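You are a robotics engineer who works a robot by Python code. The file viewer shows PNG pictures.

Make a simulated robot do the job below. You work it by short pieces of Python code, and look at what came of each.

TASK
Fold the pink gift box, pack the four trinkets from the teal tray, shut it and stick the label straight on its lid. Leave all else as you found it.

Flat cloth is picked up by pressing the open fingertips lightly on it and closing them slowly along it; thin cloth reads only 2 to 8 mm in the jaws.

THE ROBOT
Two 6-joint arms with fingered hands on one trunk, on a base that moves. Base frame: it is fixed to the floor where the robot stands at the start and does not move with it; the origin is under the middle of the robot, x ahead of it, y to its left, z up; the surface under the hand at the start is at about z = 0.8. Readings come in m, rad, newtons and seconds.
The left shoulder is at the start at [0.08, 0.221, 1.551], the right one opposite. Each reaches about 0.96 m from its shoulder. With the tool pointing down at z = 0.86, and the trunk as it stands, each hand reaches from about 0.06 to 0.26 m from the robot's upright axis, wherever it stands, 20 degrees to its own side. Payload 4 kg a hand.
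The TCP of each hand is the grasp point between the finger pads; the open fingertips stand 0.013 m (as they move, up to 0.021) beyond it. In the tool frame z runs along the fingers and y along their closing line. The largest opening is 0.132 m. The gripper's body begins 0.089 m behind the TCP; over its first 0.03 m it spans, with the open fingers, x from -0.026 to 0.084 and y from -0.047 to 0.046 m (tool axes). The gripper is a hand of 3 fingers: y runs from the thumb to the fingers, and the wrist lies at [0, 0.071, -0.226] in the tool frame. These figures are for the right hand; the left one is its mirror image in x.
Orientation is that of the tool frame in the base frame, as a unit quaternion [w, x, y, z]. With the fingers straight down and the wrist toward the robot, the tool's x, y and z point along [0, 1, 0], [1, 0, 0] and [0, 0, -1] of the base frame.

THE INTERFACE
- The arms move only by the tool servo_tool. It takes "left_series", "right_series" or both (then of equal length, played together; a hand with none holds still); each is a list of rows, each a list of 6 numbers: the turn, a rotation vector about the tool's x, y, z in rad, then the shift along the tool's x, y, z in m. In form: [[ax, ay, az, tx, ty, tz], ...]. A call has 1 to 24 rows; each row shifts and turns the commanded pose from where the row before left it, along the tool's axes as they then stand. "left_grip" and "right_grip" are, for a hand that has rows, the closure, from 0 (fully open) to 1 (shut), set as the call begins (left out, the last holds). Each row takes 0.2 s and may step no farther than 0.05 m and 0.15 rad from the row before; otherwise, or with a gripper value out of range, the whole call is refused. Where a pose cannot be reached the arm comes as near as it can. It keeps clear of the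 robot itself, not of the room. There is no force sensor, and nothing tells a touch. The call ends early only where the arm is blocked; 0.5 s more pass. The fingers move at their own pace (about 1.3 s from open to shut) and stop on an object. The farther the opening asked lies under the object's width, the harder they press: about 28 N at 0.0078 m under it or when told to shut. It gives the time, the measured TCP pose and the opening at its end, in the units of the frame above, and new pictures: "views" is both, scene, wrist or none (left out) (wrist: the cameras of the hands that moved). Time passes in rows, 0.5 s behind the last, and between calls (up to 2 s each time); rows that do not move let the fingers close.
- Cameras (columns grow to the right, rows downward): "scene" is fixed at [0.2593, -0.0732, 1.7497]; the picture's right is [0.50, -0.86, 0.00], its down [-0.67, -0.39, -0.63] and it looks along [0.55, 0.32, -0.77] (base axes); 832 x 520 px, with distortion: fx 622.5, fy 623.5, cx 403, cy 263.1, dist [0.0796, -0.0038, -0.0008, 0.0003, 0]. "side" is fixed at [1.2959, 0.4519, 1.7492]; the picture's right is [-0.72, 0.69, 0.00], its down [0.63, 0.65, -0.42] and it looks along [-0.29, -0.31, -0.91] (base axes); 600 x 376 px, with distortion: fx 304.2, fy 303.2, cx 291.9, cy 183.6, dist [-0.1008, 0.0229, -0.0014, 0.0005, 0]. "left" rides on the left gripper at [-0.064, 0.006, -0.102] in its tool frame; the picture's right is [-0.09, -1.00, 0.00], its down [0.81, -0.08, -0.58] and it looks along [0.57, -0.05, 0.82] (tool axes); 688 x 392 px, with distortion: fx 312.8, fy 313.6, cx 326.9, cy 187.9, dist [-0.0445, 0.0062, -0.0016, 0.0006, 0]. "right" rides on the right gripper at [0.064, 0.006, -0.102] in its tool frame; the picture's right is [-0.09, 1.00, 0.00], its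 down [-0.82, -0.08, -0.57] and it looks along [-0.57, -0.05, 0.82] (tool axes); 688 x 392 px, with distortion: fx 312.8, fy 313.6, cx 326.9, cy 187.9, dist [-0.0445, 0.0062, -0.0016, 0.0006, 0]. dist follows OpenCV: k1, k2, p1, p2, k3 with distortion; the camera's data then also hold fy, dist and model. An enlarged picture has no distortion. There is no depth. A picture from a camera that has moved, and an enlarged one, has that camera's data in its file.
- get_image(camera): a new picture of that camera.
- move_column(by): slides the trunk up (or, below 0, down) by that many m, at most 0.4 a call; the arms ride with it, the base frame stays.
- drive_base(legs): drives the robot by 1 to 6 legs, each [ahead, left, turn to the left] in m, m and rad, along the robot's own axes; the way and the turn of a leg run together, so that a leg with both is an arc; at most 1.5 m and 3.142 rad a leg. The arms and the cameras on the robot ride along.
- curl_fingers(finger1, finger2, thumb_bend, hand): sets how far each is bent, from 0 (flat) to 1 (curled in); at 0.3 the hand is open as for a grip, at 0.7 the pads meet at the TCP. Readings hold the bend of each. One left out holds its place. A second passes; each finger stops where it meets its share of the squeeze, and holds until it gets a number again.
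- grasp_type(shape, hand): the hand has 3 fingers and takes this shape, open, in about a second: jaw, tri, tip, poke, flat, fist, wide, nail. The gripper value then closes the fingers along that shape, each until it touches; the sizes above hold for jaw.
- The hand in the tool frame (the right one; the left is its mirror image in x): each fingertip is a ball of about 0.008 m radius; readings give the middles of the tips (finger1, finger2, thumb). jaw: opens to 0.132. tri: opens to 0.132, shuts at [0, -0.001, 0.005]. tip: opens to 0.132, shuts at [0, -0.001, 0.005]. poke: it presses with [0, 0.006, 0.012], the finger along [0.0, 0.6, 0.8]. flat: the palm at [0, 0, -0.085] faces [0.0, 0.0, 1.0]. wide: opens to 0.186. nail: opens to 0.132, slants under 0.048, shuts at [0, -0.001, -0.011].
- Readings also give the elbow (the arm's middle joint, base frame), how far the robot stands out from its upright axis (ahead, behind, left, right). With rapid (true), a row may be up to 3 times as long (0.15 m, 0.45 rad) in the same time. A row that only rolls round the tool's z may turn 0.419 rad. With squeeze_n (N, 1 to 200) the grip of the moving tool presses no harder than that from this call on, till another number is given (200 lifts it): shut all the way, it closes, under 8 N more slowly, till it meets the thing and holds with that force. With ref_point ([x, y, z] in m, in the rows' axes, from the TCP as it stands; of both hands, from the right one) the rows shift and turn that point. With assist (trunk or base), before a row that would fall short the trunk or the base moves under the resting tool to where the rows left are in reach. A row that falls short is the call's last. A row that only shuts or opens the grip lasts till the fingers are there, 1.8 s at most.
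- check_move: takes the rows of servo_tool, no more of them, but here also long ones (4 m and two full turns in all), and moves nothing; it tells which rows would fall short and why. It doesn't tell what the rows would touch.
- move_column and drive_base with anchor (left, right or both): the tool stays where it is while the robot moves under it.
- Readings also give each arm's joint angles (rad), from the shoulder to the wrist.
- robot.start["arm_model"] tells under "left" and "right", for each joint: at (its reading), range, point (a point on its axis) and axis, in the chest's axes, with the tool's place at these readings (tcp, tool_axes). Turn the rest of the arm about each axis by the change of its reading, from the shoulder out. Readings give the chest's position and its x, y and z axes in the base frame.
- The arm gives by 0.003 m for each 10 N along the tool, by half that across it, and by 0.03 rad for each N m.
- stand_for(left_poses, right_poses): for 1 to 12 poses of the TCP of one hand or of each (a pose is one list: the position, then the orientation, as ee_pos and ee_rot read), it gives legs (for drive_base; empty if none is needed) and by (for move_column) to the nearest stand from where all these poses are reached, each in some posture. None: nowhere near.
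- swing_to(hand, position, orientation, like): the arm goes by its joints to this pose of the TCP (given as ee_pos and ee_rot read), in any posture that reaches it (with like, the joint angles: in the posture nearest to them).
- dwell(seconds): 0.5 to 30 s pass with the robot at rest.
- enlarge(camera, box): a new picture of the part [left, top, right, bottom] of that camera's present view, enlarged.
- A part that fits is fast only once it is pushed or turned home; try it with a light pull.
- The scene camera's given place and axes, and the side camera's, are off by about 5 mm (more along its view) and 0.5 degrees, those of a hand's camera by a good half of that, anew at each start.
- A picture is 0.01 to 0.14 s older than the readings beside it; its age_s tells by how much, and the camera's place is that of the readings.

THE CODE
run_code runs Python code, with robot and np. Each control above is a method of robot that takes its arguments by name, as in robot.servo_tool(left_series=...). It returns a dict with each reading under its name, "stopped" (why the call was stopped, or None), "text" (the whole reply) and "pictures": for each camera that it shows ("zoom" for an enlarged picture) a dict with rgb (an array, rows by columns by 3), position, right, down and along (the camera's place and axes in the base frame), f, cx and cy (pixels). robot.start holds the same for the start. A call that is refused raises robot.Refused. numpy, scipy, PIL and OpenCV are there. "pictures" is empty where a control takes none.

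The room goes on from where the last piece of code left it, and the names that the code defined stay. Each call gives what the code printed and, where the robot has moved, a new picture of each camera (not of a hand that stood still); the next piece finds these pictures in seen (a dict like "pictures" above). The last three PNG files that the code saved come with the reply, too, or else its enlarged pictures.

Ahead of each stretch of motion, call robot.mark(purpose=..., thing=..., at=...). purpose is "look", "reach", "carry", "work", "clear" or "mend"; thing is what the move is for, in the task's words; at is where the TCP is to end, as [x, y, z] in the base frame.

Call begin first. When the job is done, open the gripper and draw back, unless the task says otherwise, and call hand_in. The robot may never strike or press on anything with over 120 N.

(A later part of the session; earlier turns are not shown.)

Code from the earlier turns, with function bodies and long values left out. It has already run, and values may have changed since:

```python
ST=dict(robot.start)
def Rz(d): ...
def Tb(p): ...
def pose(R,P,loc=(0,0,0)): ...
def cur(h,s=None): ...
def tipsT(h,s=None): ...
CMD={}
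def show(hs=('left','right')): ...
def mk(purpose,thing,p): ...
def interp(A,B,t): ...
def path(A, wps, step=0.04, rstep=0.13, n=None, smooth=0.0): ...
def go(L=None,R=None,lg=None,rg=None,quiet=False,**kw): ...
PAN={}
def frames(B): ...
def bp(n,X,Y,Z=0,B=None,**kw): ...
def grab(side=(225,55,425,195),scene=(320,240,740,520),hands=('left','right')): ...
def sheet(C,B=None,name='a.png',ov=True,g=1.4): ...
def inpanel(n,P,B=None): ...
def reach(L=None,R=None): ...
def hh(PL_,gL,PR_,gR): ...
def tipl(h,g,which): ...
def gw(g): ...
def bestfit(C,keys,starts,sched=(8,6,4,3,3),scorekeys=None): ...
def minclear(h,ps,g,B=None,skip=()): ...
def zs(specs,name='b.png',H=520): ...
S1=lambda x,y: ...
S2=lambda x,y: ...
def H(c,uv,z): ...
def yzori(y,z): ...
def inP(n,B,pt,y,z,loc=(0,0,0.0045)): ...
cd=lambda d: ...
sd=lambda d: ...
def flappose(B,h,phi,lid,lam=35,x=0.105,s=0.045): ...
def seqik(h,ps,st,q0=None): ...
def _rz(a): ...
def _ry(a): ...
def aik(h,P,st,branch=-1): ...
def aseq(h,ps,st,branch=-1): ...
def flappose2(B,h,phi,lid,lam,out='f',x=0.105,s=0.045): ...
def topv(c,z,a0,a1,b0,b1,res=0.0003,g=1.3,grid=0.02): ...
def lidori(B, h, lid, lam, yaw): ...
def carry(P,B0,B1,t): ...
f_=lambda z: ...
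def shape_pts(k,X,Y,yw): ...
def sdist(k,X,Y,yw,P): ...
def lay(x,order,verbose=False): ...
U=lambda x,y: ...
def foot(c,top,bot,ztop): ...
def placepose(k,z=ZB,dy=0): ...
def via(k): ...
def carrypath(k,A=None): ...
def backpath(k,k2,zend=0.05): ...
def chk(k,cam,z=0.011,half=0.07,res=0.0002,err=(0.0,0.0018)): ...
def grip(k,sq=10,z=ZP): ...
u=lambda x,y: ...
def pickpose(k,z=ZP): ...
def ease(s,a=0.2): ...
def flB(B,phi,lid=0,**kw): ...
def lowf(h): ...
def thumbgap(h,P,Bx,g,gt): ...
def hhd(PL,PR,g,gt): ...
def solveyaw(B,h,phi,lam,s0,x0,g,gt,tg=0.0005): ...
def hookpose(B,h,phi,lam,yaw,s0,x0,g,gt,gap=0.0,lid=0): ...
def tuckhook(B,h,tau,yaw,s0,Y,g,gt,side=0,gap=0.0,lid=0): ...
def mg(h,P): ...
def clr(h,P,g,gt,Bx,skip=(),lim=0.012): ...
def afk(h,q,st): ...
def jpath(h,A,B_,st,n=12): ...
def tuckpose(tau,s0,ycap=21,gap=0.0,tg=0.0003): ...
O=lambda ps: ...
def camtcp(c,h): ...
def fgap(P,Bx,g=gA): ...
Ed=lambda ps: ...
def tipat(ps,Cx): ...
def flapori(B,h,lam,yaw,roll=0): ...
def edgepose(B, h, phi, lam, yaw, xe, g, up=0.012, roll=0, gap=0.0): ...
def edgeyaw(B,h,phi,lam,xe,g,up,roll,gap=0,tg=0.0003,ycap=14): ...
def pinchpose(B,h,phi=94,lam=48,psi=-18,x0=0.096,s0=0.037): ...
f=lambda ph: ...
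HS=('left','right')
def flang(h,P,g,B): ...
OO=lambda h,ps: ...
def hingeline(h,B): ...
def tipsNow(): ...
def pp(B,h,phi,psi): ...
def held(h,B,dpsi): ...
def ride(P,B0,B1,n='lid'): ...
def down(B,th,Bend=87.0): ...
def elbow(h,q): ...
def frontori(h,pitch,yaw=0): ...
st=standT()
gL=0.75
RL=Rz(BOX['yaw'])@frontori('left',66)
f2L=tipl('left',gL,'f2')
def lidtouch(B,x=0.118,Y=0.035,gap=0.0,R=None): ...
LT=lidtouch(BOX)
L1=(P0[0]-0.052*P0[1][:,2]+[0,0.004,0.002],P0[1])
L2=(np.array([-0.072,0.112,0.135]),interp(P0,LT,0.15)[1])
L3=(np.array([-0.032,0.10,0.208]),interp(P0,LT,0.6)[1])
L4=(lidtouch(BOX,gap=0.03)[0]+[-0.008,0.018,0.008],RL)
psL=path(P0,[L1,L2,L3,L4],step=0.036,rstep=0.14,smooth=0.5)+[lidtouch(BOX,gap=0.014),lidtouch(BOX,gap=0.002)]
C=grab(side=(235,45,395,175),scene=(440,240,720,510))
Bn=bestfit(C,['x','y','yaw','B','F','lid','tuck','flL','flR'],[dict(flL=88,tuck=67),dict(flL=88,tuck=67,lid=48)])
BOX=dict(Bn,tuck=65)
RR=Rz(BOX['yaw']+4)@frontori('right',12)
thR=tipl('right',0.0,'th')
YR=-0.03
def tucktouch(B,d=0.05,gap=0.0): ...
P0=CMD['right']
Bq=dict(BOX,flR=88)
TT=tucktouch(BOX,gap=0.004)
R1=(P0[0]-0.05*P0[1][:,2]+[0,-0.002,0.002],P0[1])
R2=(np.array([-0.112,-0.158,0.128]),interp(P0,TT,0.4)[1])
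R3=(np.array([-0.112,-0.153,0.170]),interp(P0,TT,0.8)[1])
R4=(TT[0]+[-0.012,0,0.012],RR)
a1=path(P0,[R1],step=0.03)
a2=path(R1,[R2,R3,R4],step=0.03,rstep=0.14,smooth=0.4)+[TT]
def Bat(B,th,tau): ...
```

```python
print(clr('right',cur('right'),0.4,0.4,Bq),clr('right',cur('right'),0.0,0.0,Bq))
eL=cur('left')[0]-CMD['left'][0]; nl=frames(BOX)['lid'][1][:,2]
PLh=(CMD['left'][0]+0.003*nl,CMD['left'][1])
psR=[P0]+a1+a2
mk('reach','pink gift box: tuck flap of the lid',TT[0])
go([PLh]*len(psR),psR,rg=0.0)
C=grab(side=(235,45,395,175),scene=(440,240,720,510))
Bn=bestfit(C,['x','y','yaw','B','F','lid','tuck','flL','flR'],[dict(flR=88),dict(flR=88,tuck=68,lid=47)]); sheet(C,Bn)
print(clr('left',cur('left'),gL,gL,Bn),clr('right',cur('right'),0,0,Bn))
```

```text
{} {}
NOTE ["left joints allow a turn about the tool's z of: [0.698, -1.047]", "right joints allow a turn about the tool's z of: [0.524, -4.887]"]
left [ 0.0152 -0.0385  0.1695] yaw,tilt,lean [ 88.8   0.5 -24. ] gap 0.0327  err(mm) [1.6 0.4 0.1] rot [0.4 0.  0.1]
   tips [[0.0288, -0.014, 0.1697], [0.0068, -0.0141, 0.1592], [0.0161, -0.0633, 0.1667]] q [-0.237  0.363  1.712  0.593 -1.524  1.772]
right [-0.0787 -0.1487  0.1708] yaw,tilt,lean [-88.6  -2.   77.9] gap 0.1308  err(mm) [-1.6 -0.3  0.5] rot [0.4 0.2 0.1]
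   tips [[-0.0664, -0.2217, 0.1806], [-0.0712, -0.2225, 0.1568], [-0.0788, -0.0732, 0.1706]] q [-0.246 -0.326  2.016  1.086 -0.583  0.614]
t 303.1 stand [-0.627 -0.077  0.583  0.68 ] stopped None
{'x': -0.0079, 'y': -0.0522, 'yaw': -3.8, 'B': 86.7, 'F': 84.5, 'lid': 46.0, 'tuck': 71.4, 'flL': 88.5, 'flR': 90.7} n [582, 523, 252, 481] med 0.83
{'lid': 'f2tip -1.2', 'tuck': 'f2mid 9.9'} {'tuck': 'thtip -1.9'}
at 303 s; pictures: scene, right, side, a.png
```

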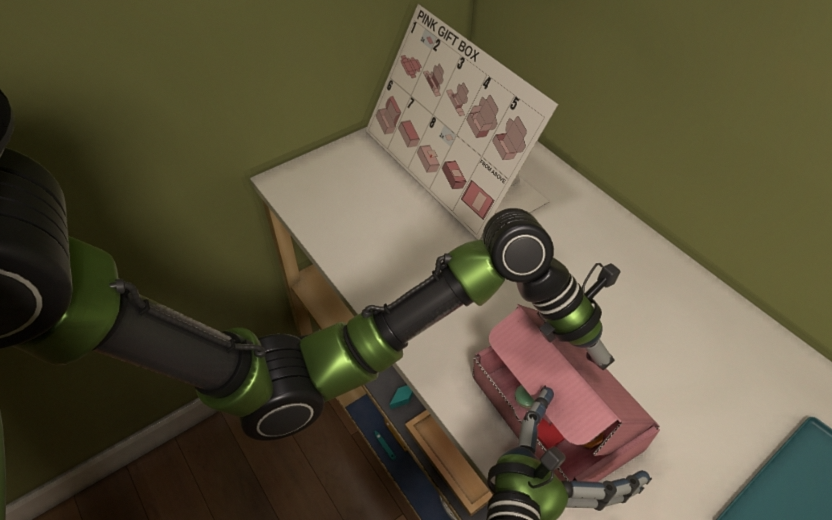

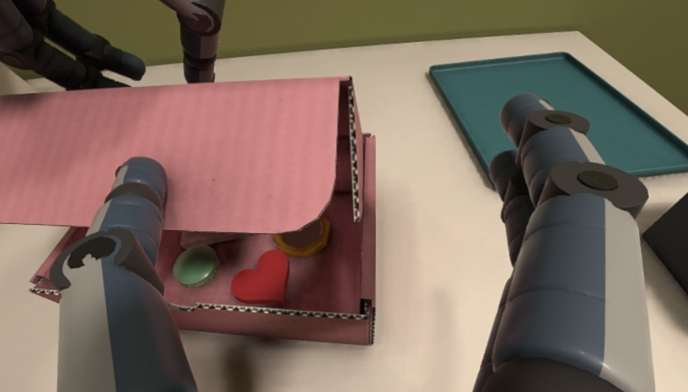

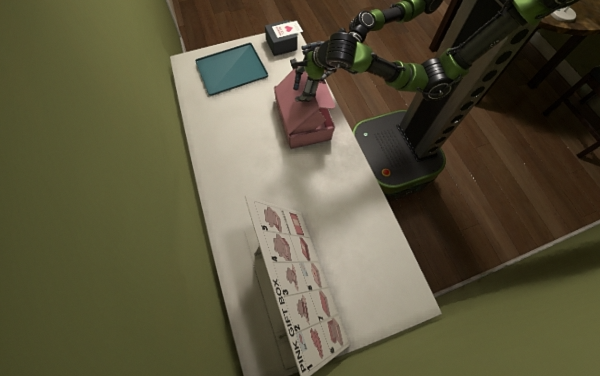

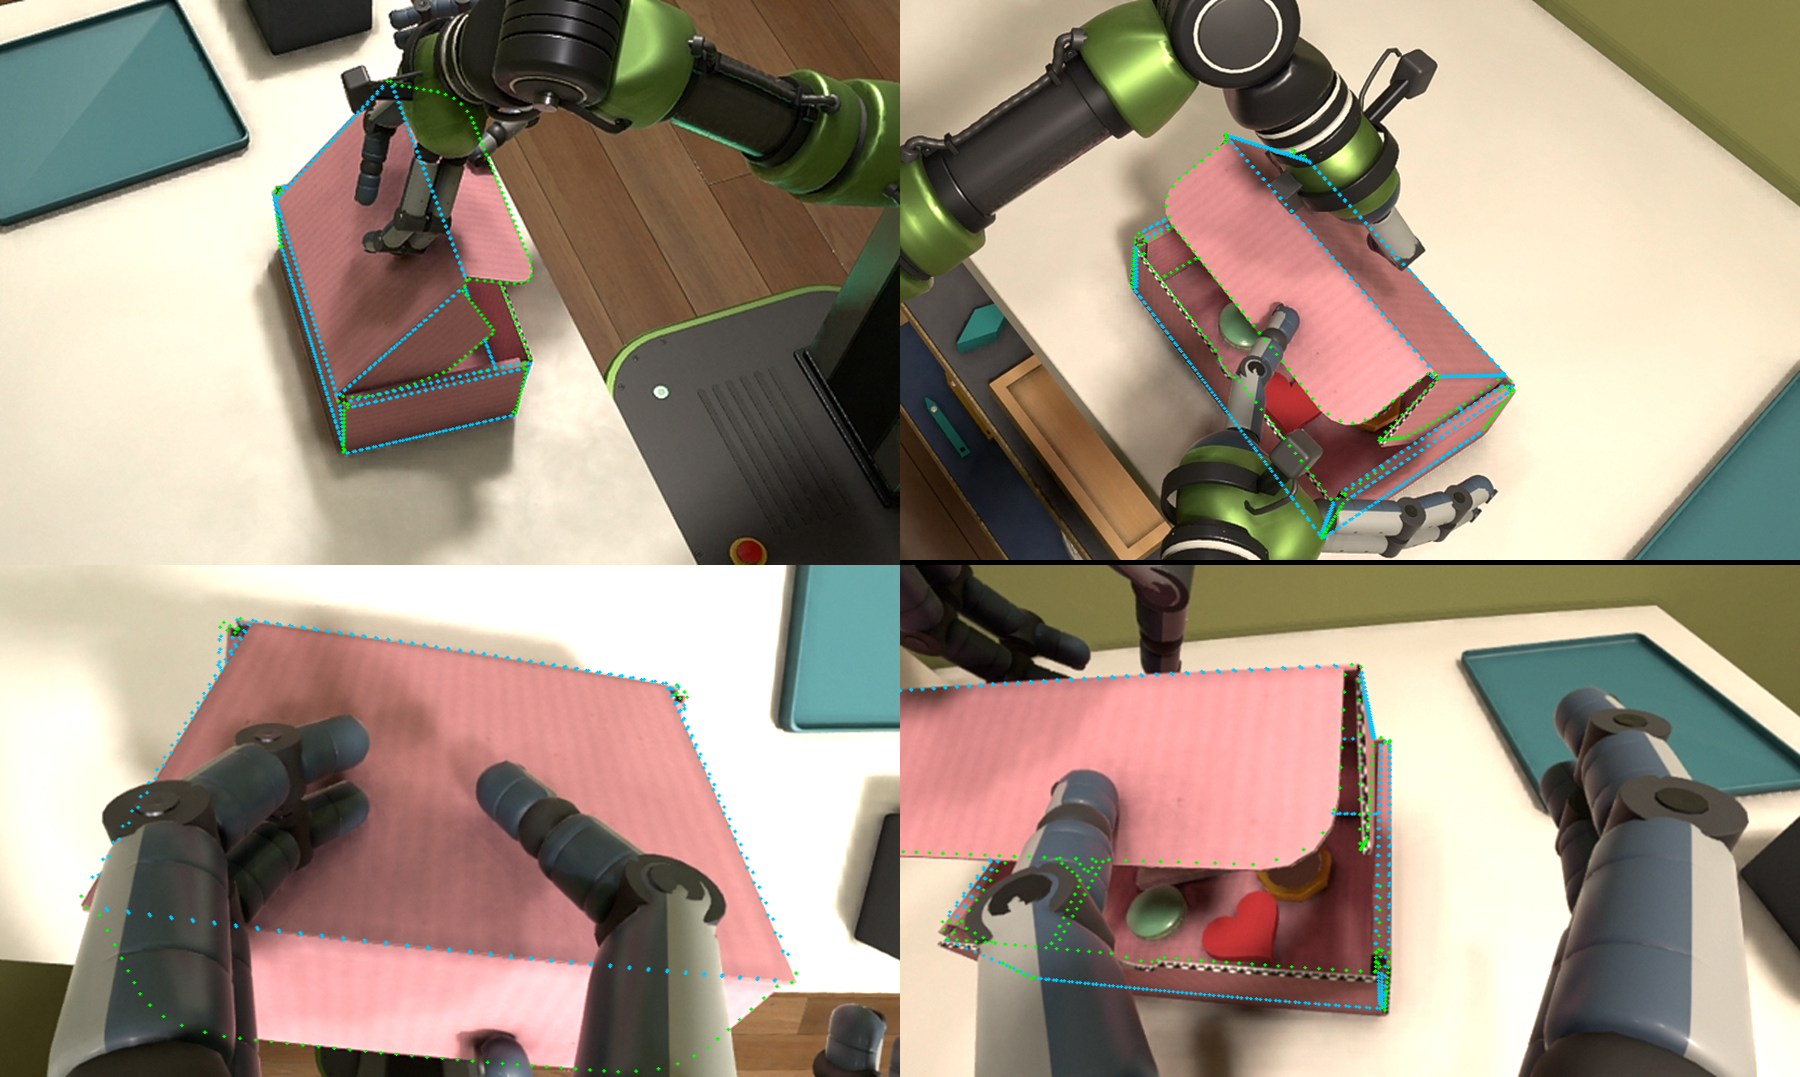

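```python
BOX=dict(Bn); qL=inpanel('lid',tipsT('left')[1],BOX); qR=inpanel('tuck',tipsT('right')[2],BOX); print(qL,qR)
ER={h:cur(h)[0]-CMD[h][0] for h in HS}; RLc,RRc=CMD['left'][1],CMD['right'][1]
def both(th,tau,d,x=None,B=None):
    Bx=Bat(B or BOX,th,tau)
    a=pose(RLc,bp('lid',qL[0] if x is None else 0.1515+x,qL[1],qL[2],Bx),f2L); b=pose(RRc,bp('tuck',0.3015+d,qR[1],qR[2],Bx),thR)
    return (a[0]-ER['left'],a[1]),(b[0]-ER['right'],b[1]),Bx
d0=qR[0]-0.3015; sL=[];sR=[]
for th,tau,dd in((44.5,78,0),(47.5,86,0.001),(51,93,0.002),(54.5,99,0.003),(58,102,0.003)):
    a,b,Bx=both(th,tau,d0+dd); sL.append(a); sR.append(b)
    print(th,tau,'tip',np.round(inpanel('base',bp('tuck',0.371,0,-0.002,Bx),Bx),4))
print(reach(sL,sR))
mk('work','pink gift box: lid and its tuck flap',sR[-1][0])
go(sL,sR)
C=grab(side=(235,45,395,175),scene=(440,260,700,520))
Bn=bestfit(C,['x','y','yaw','B','F','lid','tuck','flL','flR'],[dict(lid=Bx['lid'],tuck=102),dict(lid=Bx['lid'],tuck=95,x=0.0,yaw=-1)]); sheet(C,Bn)
print(clr('left',cur('left'),gL,gL,Bn),clr('right',cur('right'),0,0,Bn),'tip',np.round(inpanel('base',bp('tuck',0.371,0,-0.002,Bn),Bn),4),'wall',np.round(inpanel('base',bp('F',-0.152,0,0,Bn),Bn),4))
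```

```text
[ 0.2602  0.039  -0.0077] [ 0.3513 -0.0258 -0.0077]
44.5 78 tip [-0.0837 -0.      0.1448]
47.5 86 tip [-0.0811 -0.      0.1285]
51 93 tip [-0.0777 -0.      0.113 ]
54.5 99 tip [-0.0735 -0.      0.0996]
58 102 tip [-0.0714 -0.      0.0887]
every row is in reach
NOTE ["left joints allow a turn about the tool's z of: [0.873, -1.047]", "right joints allow a turn about the tool's z of: [0.873, -4.887]"]
left [-0.0049 -0.0367  0.1481] yaw,tilt,lean [ 88.8   0.5 -24. ] gap 0.0335  err(mm) [1.3 1.1 0.6] rot [0.4 0.  0.1]
   tips [[0.0087, -0.0122, 0.1483], [-0.0132, -0.0113, 0.1387], [-0.004, -0.0615, 0.1453]] q [-0.243  0.293  1.747  0.592 -1.494  1.758]
right [-0.0794 -0.1479  0.1081] yaw,tilt,lean [-88.5  -2.1  77.8] gap 0.1309  err(mm) [-1.  -0.   0.9] rot [0.4 0.2 0.2]
   tips [[-0.0669, -0.2209, 0.1179], [-0.0717, -0.2216, 0.0941], [-0.0802, -0.0733, 0.107]] q [-0.248 -0.314  1.827  1.36  -0.522  0.295]
t 305.8 stand [-0.627 -0.076  0.583  0.68 ] stopped None
{'x': -0.0087, 'y': -0.0534, 'yaw': -3.7, 'B': 86.0, 'F': 85.5, 'lid': 62.8, 'tuck': 99.6, 'flL': 91.7, 'flR': 92.8} n [582, 581, 218, 428] med 0.88
{'lid': 'f2tip -0.0'} {'tuck': 'thtip -3.5'} tip [-0.0734  0.      0.0877] wall [-0.0816  0.      0.0746]
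at 306 s; pictures: scene, right, left, side, a.png
```

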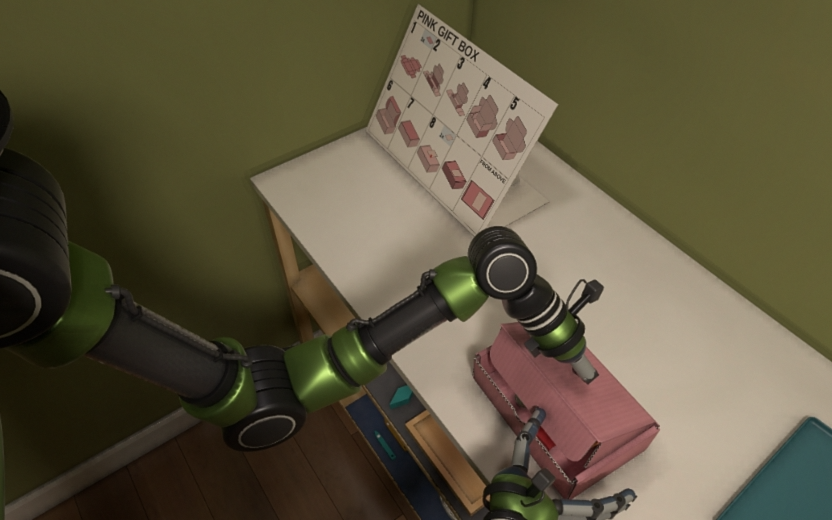

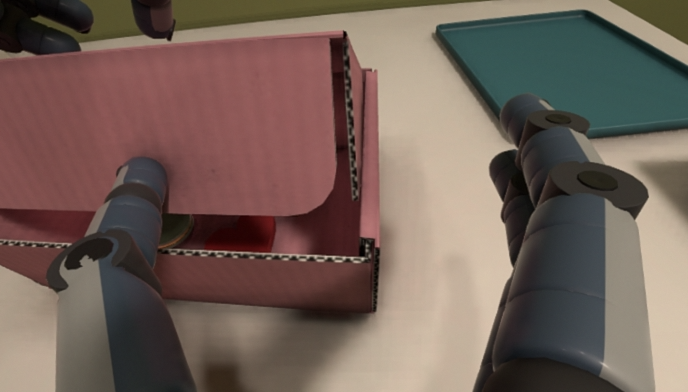

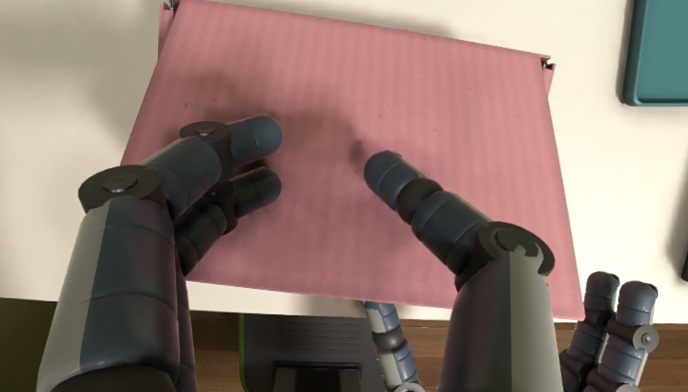

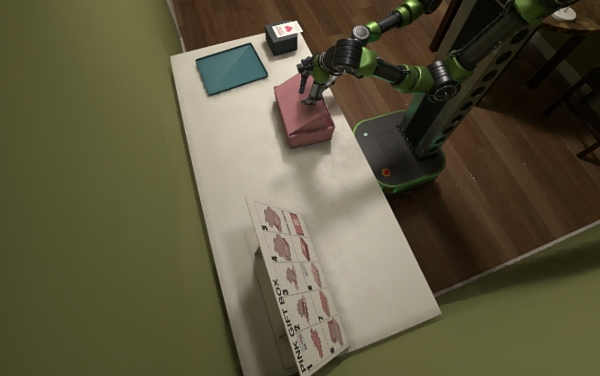

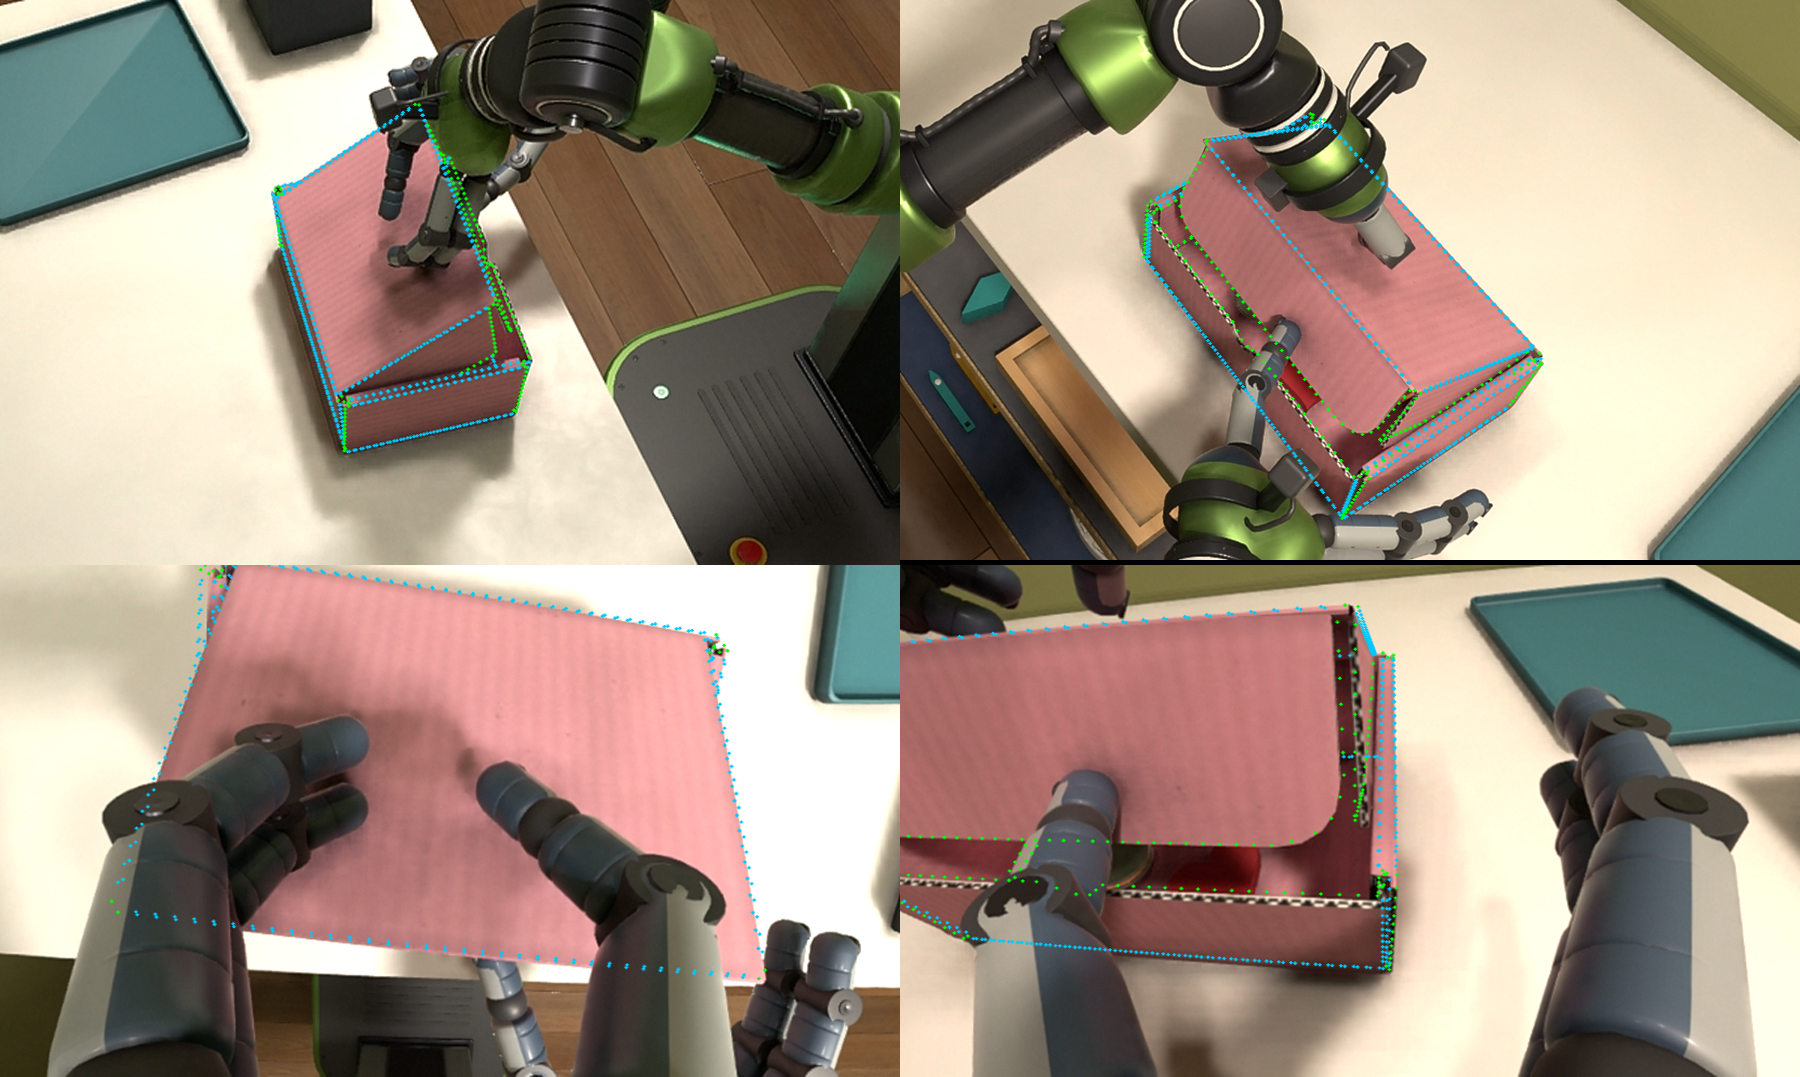

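```python
import inspect
C=grab(side=(235,45,395,175),scene=(440,260,700,520))
sheet(C,Bn,ov=False)
sheet(C,Bn,name='b.png')
show()
print(ER, d0 if 'd0' in globals() else None)
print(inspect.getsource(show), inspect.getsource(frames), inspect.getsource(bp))
```

```text
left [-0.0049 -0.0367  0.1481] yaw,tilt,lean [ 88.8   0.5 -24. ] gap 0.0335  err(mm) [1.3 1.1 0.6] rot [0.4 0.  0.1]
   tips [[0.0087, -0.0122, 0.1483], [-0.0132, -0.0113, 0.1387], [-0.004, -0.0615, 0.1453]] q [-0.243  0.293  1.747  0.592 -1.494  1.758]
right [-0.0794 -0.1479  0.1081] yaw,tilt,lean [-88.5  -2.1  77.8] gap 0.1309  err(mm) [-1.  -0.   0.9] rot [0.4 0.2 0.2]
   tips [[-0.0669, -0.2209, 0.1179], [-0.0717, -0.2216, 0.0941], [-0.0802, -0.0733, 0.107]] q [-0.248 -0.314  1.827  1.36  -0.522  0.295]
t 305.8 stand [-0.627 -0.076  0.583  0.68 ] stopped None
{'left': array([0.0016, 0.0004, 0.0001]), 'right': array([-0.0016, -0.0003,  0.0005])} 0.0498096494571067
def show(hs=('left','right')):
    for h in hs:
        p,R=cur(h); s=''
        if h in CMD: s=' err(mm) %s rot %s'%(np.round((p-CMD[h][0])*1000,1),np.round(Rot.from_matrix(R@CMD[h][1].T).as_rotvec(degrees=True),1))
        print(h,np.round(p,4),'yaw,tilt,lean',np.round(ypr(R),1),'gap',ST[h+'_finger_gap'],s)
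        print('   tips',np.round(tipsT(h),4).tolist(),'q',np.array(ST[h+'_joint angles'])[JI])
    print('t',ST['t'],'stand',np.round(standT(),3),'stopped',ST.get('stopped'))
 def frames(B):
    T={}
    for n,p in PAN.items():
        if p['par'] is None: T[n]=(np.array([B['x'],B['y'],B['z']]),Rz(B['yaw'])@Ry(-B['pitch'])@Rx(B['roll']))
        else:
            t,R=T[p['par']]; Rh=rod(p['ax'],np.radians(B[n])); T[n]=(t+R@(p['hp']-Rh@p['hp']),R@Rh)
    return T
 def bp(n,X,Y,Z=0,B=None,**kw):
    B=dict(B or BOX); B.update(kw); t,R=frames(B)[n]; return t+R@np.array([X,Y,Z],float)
at 306 s; pictures: a.png, b.png
```

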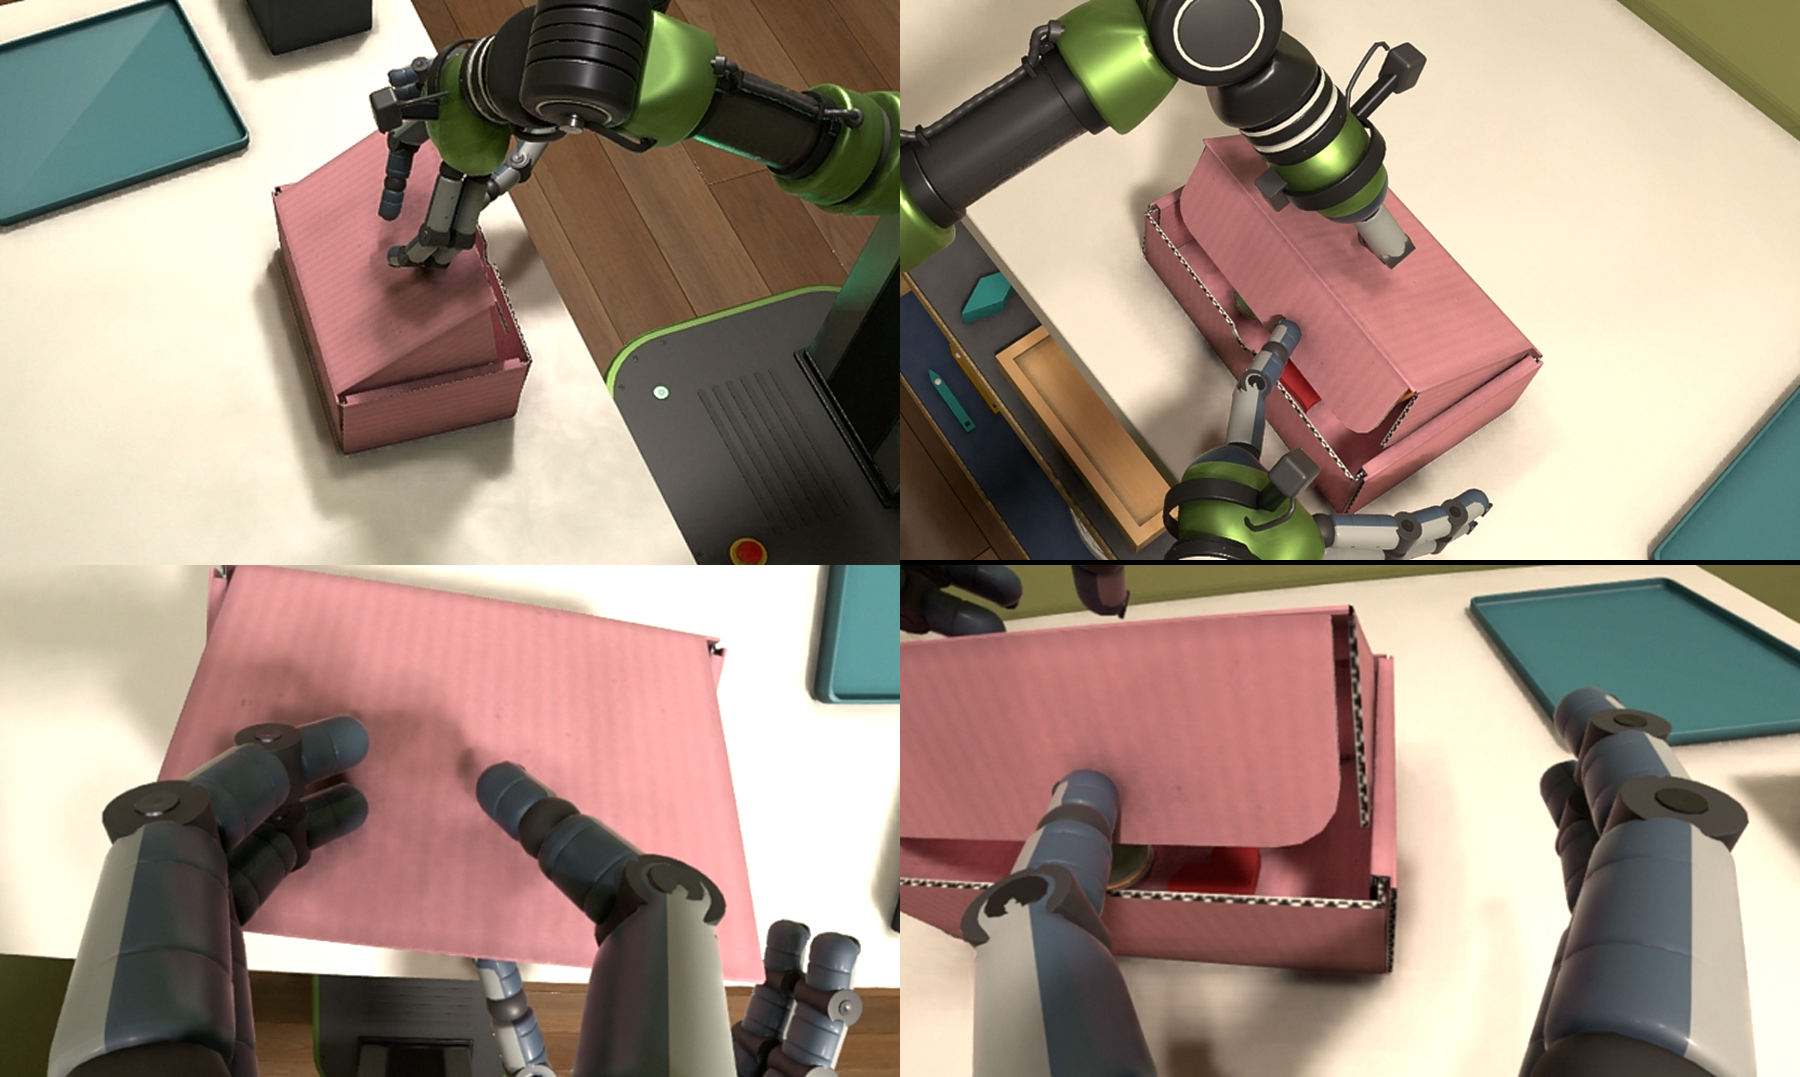

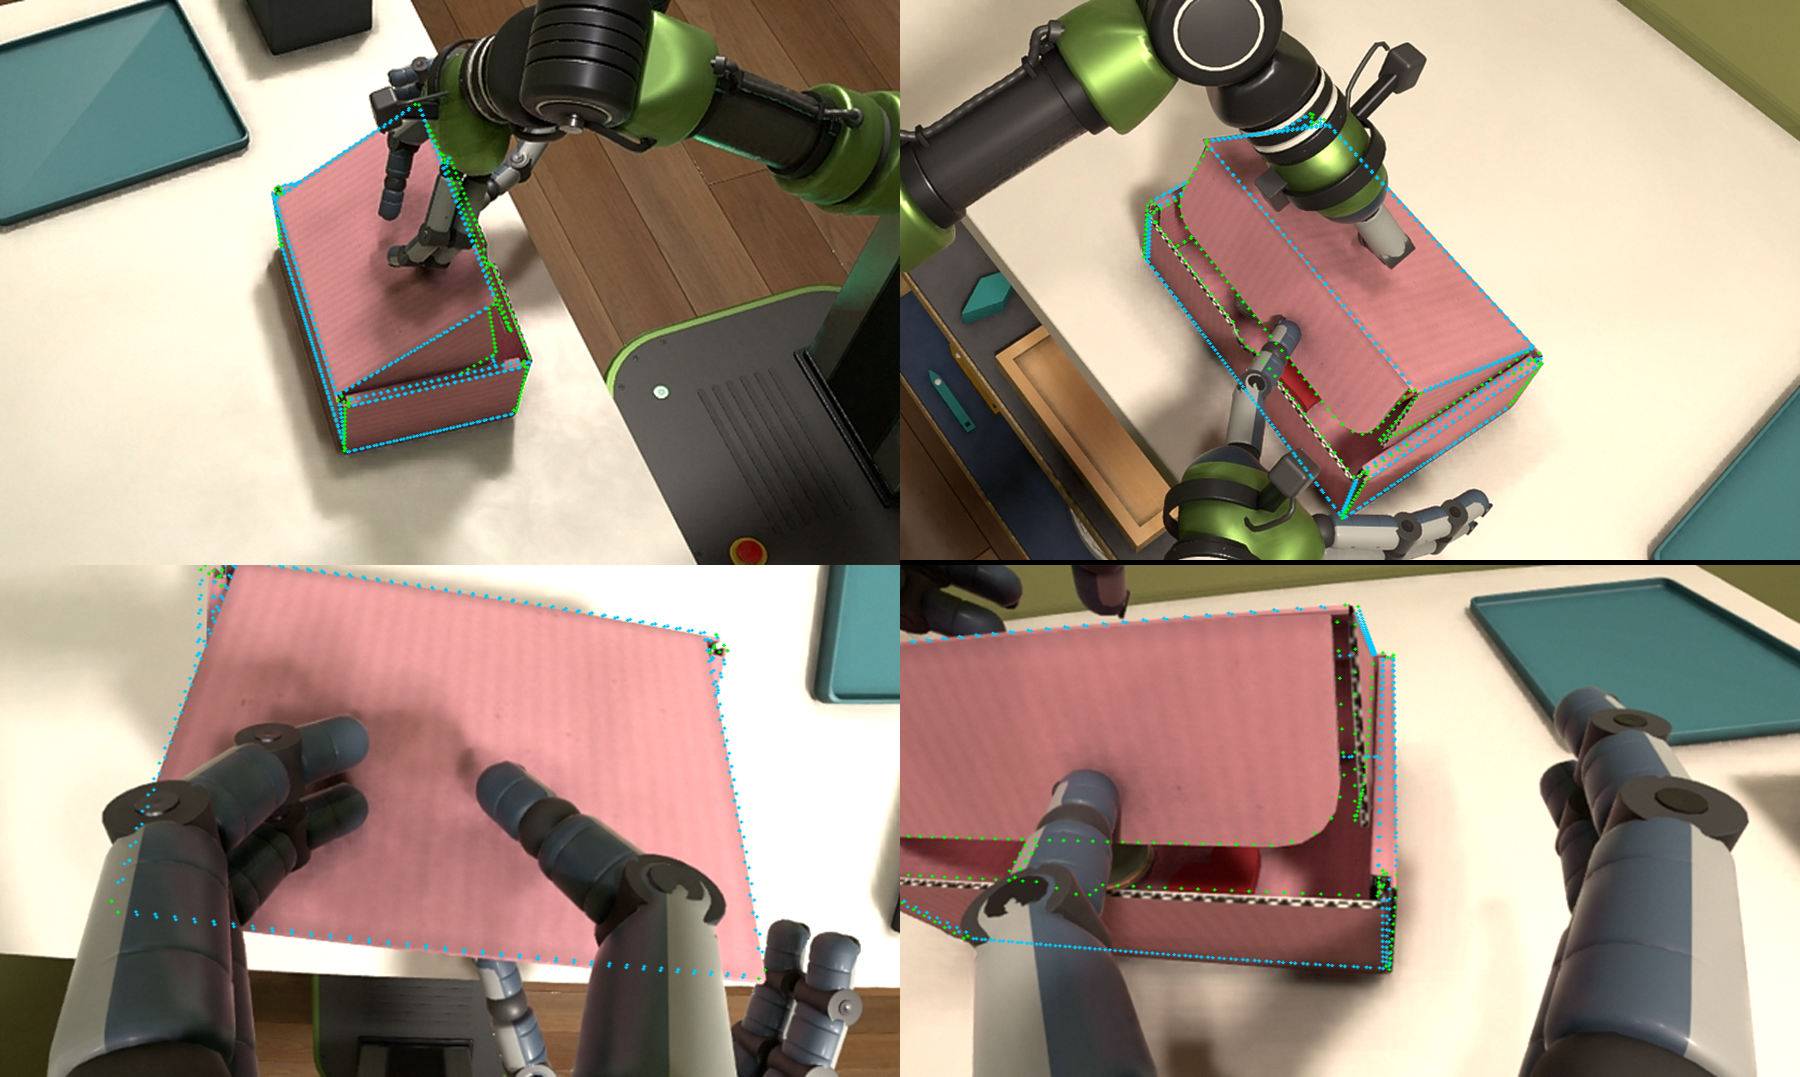

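```python
BOX=dict(Bn)
tL=cur('left')[0]+cur('left')[1]@f2L; tR=cur('right')[0]+cur('right')[1]@thR
qL=inpanel('lid',tL,BOX); qR=inpanel('tuck',tR,BOX); print(qL,qR,qR[0]-0.3015)
print({k:(np.round(np.min(v['poly'],0),4),np.round(np.max(v['poly'],0),4)) if 'poly' in v else list(v) for k,v in PAN.items()})
ER={h:cur(h)[0]-CMD[h][0] for h in('left','right')}
def tobox(P,B=None): return inpanel([n for n in PAN if PAN[n]['par'] is None][0],P,B or BOX)
for th,tau,d in [(58.8,99.6,qR[0]-0.3015),(64,99,0.047),(69,97,0.038),(73,95,0.03),(76,93,0.024)]:
    a,b,Bx=both(th,tau,d)
    tl=max(np.array(PAN['tuck']['poly'])[:,0]) if 'poly' in PAN['tuck'] else 0.37
    print(th,tau,np.round(a[0],4),np.round(b[0],4),'tip',np.round(tobox(bp('tuck',tl,0,0,Bx)),4),'Ftop',np.round(tobox(bp('F',-0.15,0,0,Bx)),4),minclear('right',[b],0,Bx))
```

```text
[ 0.261   0.041  -0.0096] [ 0.3515 -0.024  -0.0061] 0.04997615358894164
{'base': (array([-0.0765, -0.1175,  0.    ]), array([0.0765, 0.1175, 0.    ])), 'F': (array([-0.152 , -0.1158,  0.    ]), array([-0.0765,  0.1158,  0.    ])), 'B': (array([ 0.0765, -0.1158,  0.    ]), array([0.152 , 0.1158, 0.    ])), 'lid': (array([ 0.152 , -0.1082,  0.    ]), array([0.302 , 0.1082, 0.    ])), 'tuck': (array([ 0.302, -0.103,  0.   ]), array([0.371, 0.103, 0.   ])), 'eFL': (array([-0.15  ,  0.1158,  0.    ]), array([-0.08 ,  0.188,  0.   ])), 'eBL': (array([0.08  , 0.1158, 0.    ]), array([0.15 , 0.188, 0.   ])), 'flL': (array([0.1522, 0.1082, 0.    ]), array([0.295, 0.174, 0.   ])), 'oL': (array([-0.078 ,  0.1175,  0.    ]), array([0.078 , 0.1945, 0.    ])), 'sL': (array([-0.074 ,  0.1945,  0.    ]), array([0.074 , 0.2005, 0.    ])), 'iL': (array([-0.074 ,  0.2005,  0.    ]), array([0.074, 0.274, 0.   ])), 'eFR': (array([-0.15 , -0.188,  0.   ]), array([-0.08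  , -0.1158,  0.    ])), 'eBR': (array([ 0.08 , -0.188,  0.   ]), array([ 0.15  , -0.1158,  0.    ])), 'flR': (array([ 0.1522, -0.174 ,  0.    ]), array([ 0.295 , -0.1082,  0.    ])), 'oR': (array([-0.078 , -0.1945,  0.    ]), array([ 0.078 , -0.1175,  0.    ])), 'sR': (array([-0.074 , -0.2005,  0.    ]), array([ 0.074 , -0.1945,  0.    ])), 'iR': (array([-0.074, -0.274,  0.   ]), array([ 0.074 , -0.2005,  0.    ]))}
58.8 99.6 [-0.0063 -0.0377  0.1477] [-0.0787 -0.1479  0.1077] tip [-0.0715  0.      0.0869] Ftop [-0.0815  0.      0.0726] {'tuck': (-4.7, 'thtip', 0)}
64 99 [-0.0117 -0.0374  0.1394] [-0.0807 -0.1478  0.0969] tip [-0.0727 -0.      0.0731] Ftop [-0.0815  0.      0.0726] {'F': (14.0, 'thdist', 0), 'tuck': (-4.7, 'thtip', 0)}
69 97 [-0.0162 -0.0371  0.1309] [-0.0814 -0.1477  0.0927] tip [-0.0744  0.      0.0602] Ftop [-0.0815  0.      0.0726] {'F': (9.7, 'thdist', 0), 'tuck': (-4.6, 'thtip', 0)}
73 95 [-0.0193 -0.0369  0.1239] [-0.0819 -0.1477  0.0901] tip [-0.0754  0.      0.0498] Ftop [-0.0815  0.      0.0726] {'F': (7.1, 'thdist', 0), 'tuck': (-4.6, 'thtip', 0)}
76 93 [-0.0212 -0.0368  0.1185] [-0.0824 -0.1476  0.0883] tip [-0.0763  0.      0.042 ] Ftop [-0.0815  0.      0.0726] {'F': (5.2, 'thdist', 0), 'lid': (16.3, 'thtip', 0), 'tuck': (-4.6, 'thtip', 0)}
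at 306 s; pictures: none, as the robot has not moved
```

```python
Z=zs([('right',(60,150,420,330),1.6),('scene',(500,340,640,470),1.6)])
c=C['right']
for uv in [(215,245),(260,245),(240,215),(170,235),(165,248)]:
    print(uv,[np.round(tobox(H(c,uv,z)),3).tolist() for z in (0.002,0.02)])
print(np.round(tobox(Tb(c['position'])),3) if 'position' in c else c.keys())
```

```text
(215, 245) [[-0.037, -0.0, 0.002], [-0.048, -0.011, 0.02]]
(260, 245) [[-0.035, -0.035, 0.002], [-0.046, -0.043, 0.02]]
(240, 215) [[-0.008, -0.012, 0.002], [-0.022, -0.021, 0.02]]
(170, 235) [[-0.03, 0.04, 0.002], [-0.041, 0.026, 0.02]]
(165, 248) [[-0.041, 0.039, 0.002], [-0.052, 0.024, 0.02]]
[-0.151 -0.116  0.191]
at 306 s; pictures: b.png
```

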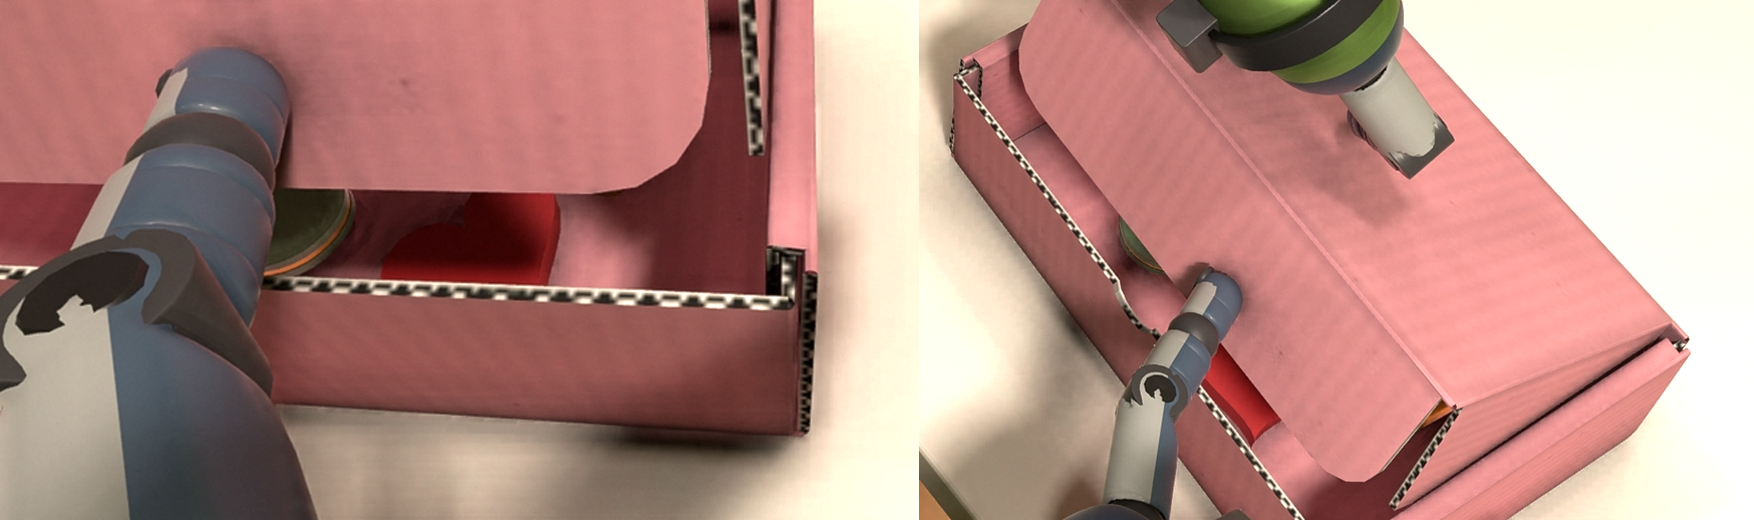

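```python
z=Z[1]; s=z['rgb'].shape[0]/520
for uv in [(336,442),(361,422),(300,345),(290,385),(205,240),(235,268)]:
    print(uv,[np.round(tobox(H(z,(uv[0]*s,uv[1]*s),zz)),3).tolist() for zz in (0.002,0.022)])
```

```text
(336, 442) [[-0.049, -0.046, 0.002], [-0.057, -0.051, 0.021]]
(361, 422) [[-0.036, -0.045, 0.002], [-0.044, -0.05, 0.021]]
(300, 345) [[-0.036, -0.008, 0.002], [-0.044, -0.013, 0.022]]
(290, 385) [[-0.05, -0.019, 0.002], [-0.058, -0.024, 0.022]]
(205, 240) [[-0.04, 0.049, 0.002], [-0.048, 0.042, 0.022]]
(235, 268) [[-0.037, 0.032, 0.002], [-0.045, 0.026, 0.021]]
at 306 s; pictures: none, as the robot has not moved
```

```python
seq=[(61.5,100.3,0.049),(64,100,0.047),(66.5,99,0.0425),(69,98,0.038),(71,97,0.034)]
L=[];R=[]
for s_ in seq:
    a,b,Bx=both(*s_); L.append(a); R.append(b)
print(reach(L,R))
mk('work','lid of the pink gift box: tuck it in behind the front wall',L[-1][0])
go(L,R)
C=grab(side=(235,45,395,175),scene=(440,260,700,520))
Bn=bestfit(C,['x','y','yaw','B','F','lid','tuck'],[{k:Bx[k] for k in ['x','y','yaw','B','F','lid','tuck','flL','flR']}])
sheet(C,Bn,ov=False)
print({k:round(float(Bn[k]),4) for k in ['x','y','yaw','B','F','lid','tuck']})
```

```text
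every row is in reach
NOTE ["left joints allow a turn about the tool's z of: [0.873, -1.047]", "right joints allow a turn about the tool's z of: [0.698, -4.887]"]
left [-0.015  -0.0359  0.1281] yaw,tilt,lean [ 88.8   0.4 -24.2] gap 0.0332  err(mm) [2.8 1.1 0.7] rot [ 0.4 -0.2  0.1]
   tips [[-0.0014, -0.0114, 0.1283], [-0.0237, -0.0113, 0.1181], [-0.0141, -0.0607, 0.1254]] q [-0.246  0.25   1.751  0.592 -1.457  1.733]
right [-0.0829 -0.1479  0.0909] yaw,tilt,lean [-87.6  -1.2  77.7] gap 0.1311  err(mm) [-1.8 -0.1 -0.3] rot [0.2 0.3 0.3]
   tips [[-0.0704, -0.2209, 0.1009], [-0.0752, -0.2217, 0.0771], [-0.0839, -0.0721, 0.0909]] q [-0.25  -0.314  1.777  1.436 -0.513  0.201]
t 307.5 stand [-0.627 -0.077  0.583  0.68 ] stopped None
{'x': -0.0086, 'y': -0.0537, 'yaw': -3.7, 'B': 85.7, 'F': 85.8, 'lid': 75.3, 'tuck': 94.9} n [555, 585, 193, 487] med 0.9
{'x': -0.0086, 'y': -0.0537, 'yaw': -3.6758, 'B': 85.7145, 'F': 85.8108, 'lid': 75.3115, 'tuck': 94.8692}
at 307 s; pictures: scene, right, left, side, a.png
```

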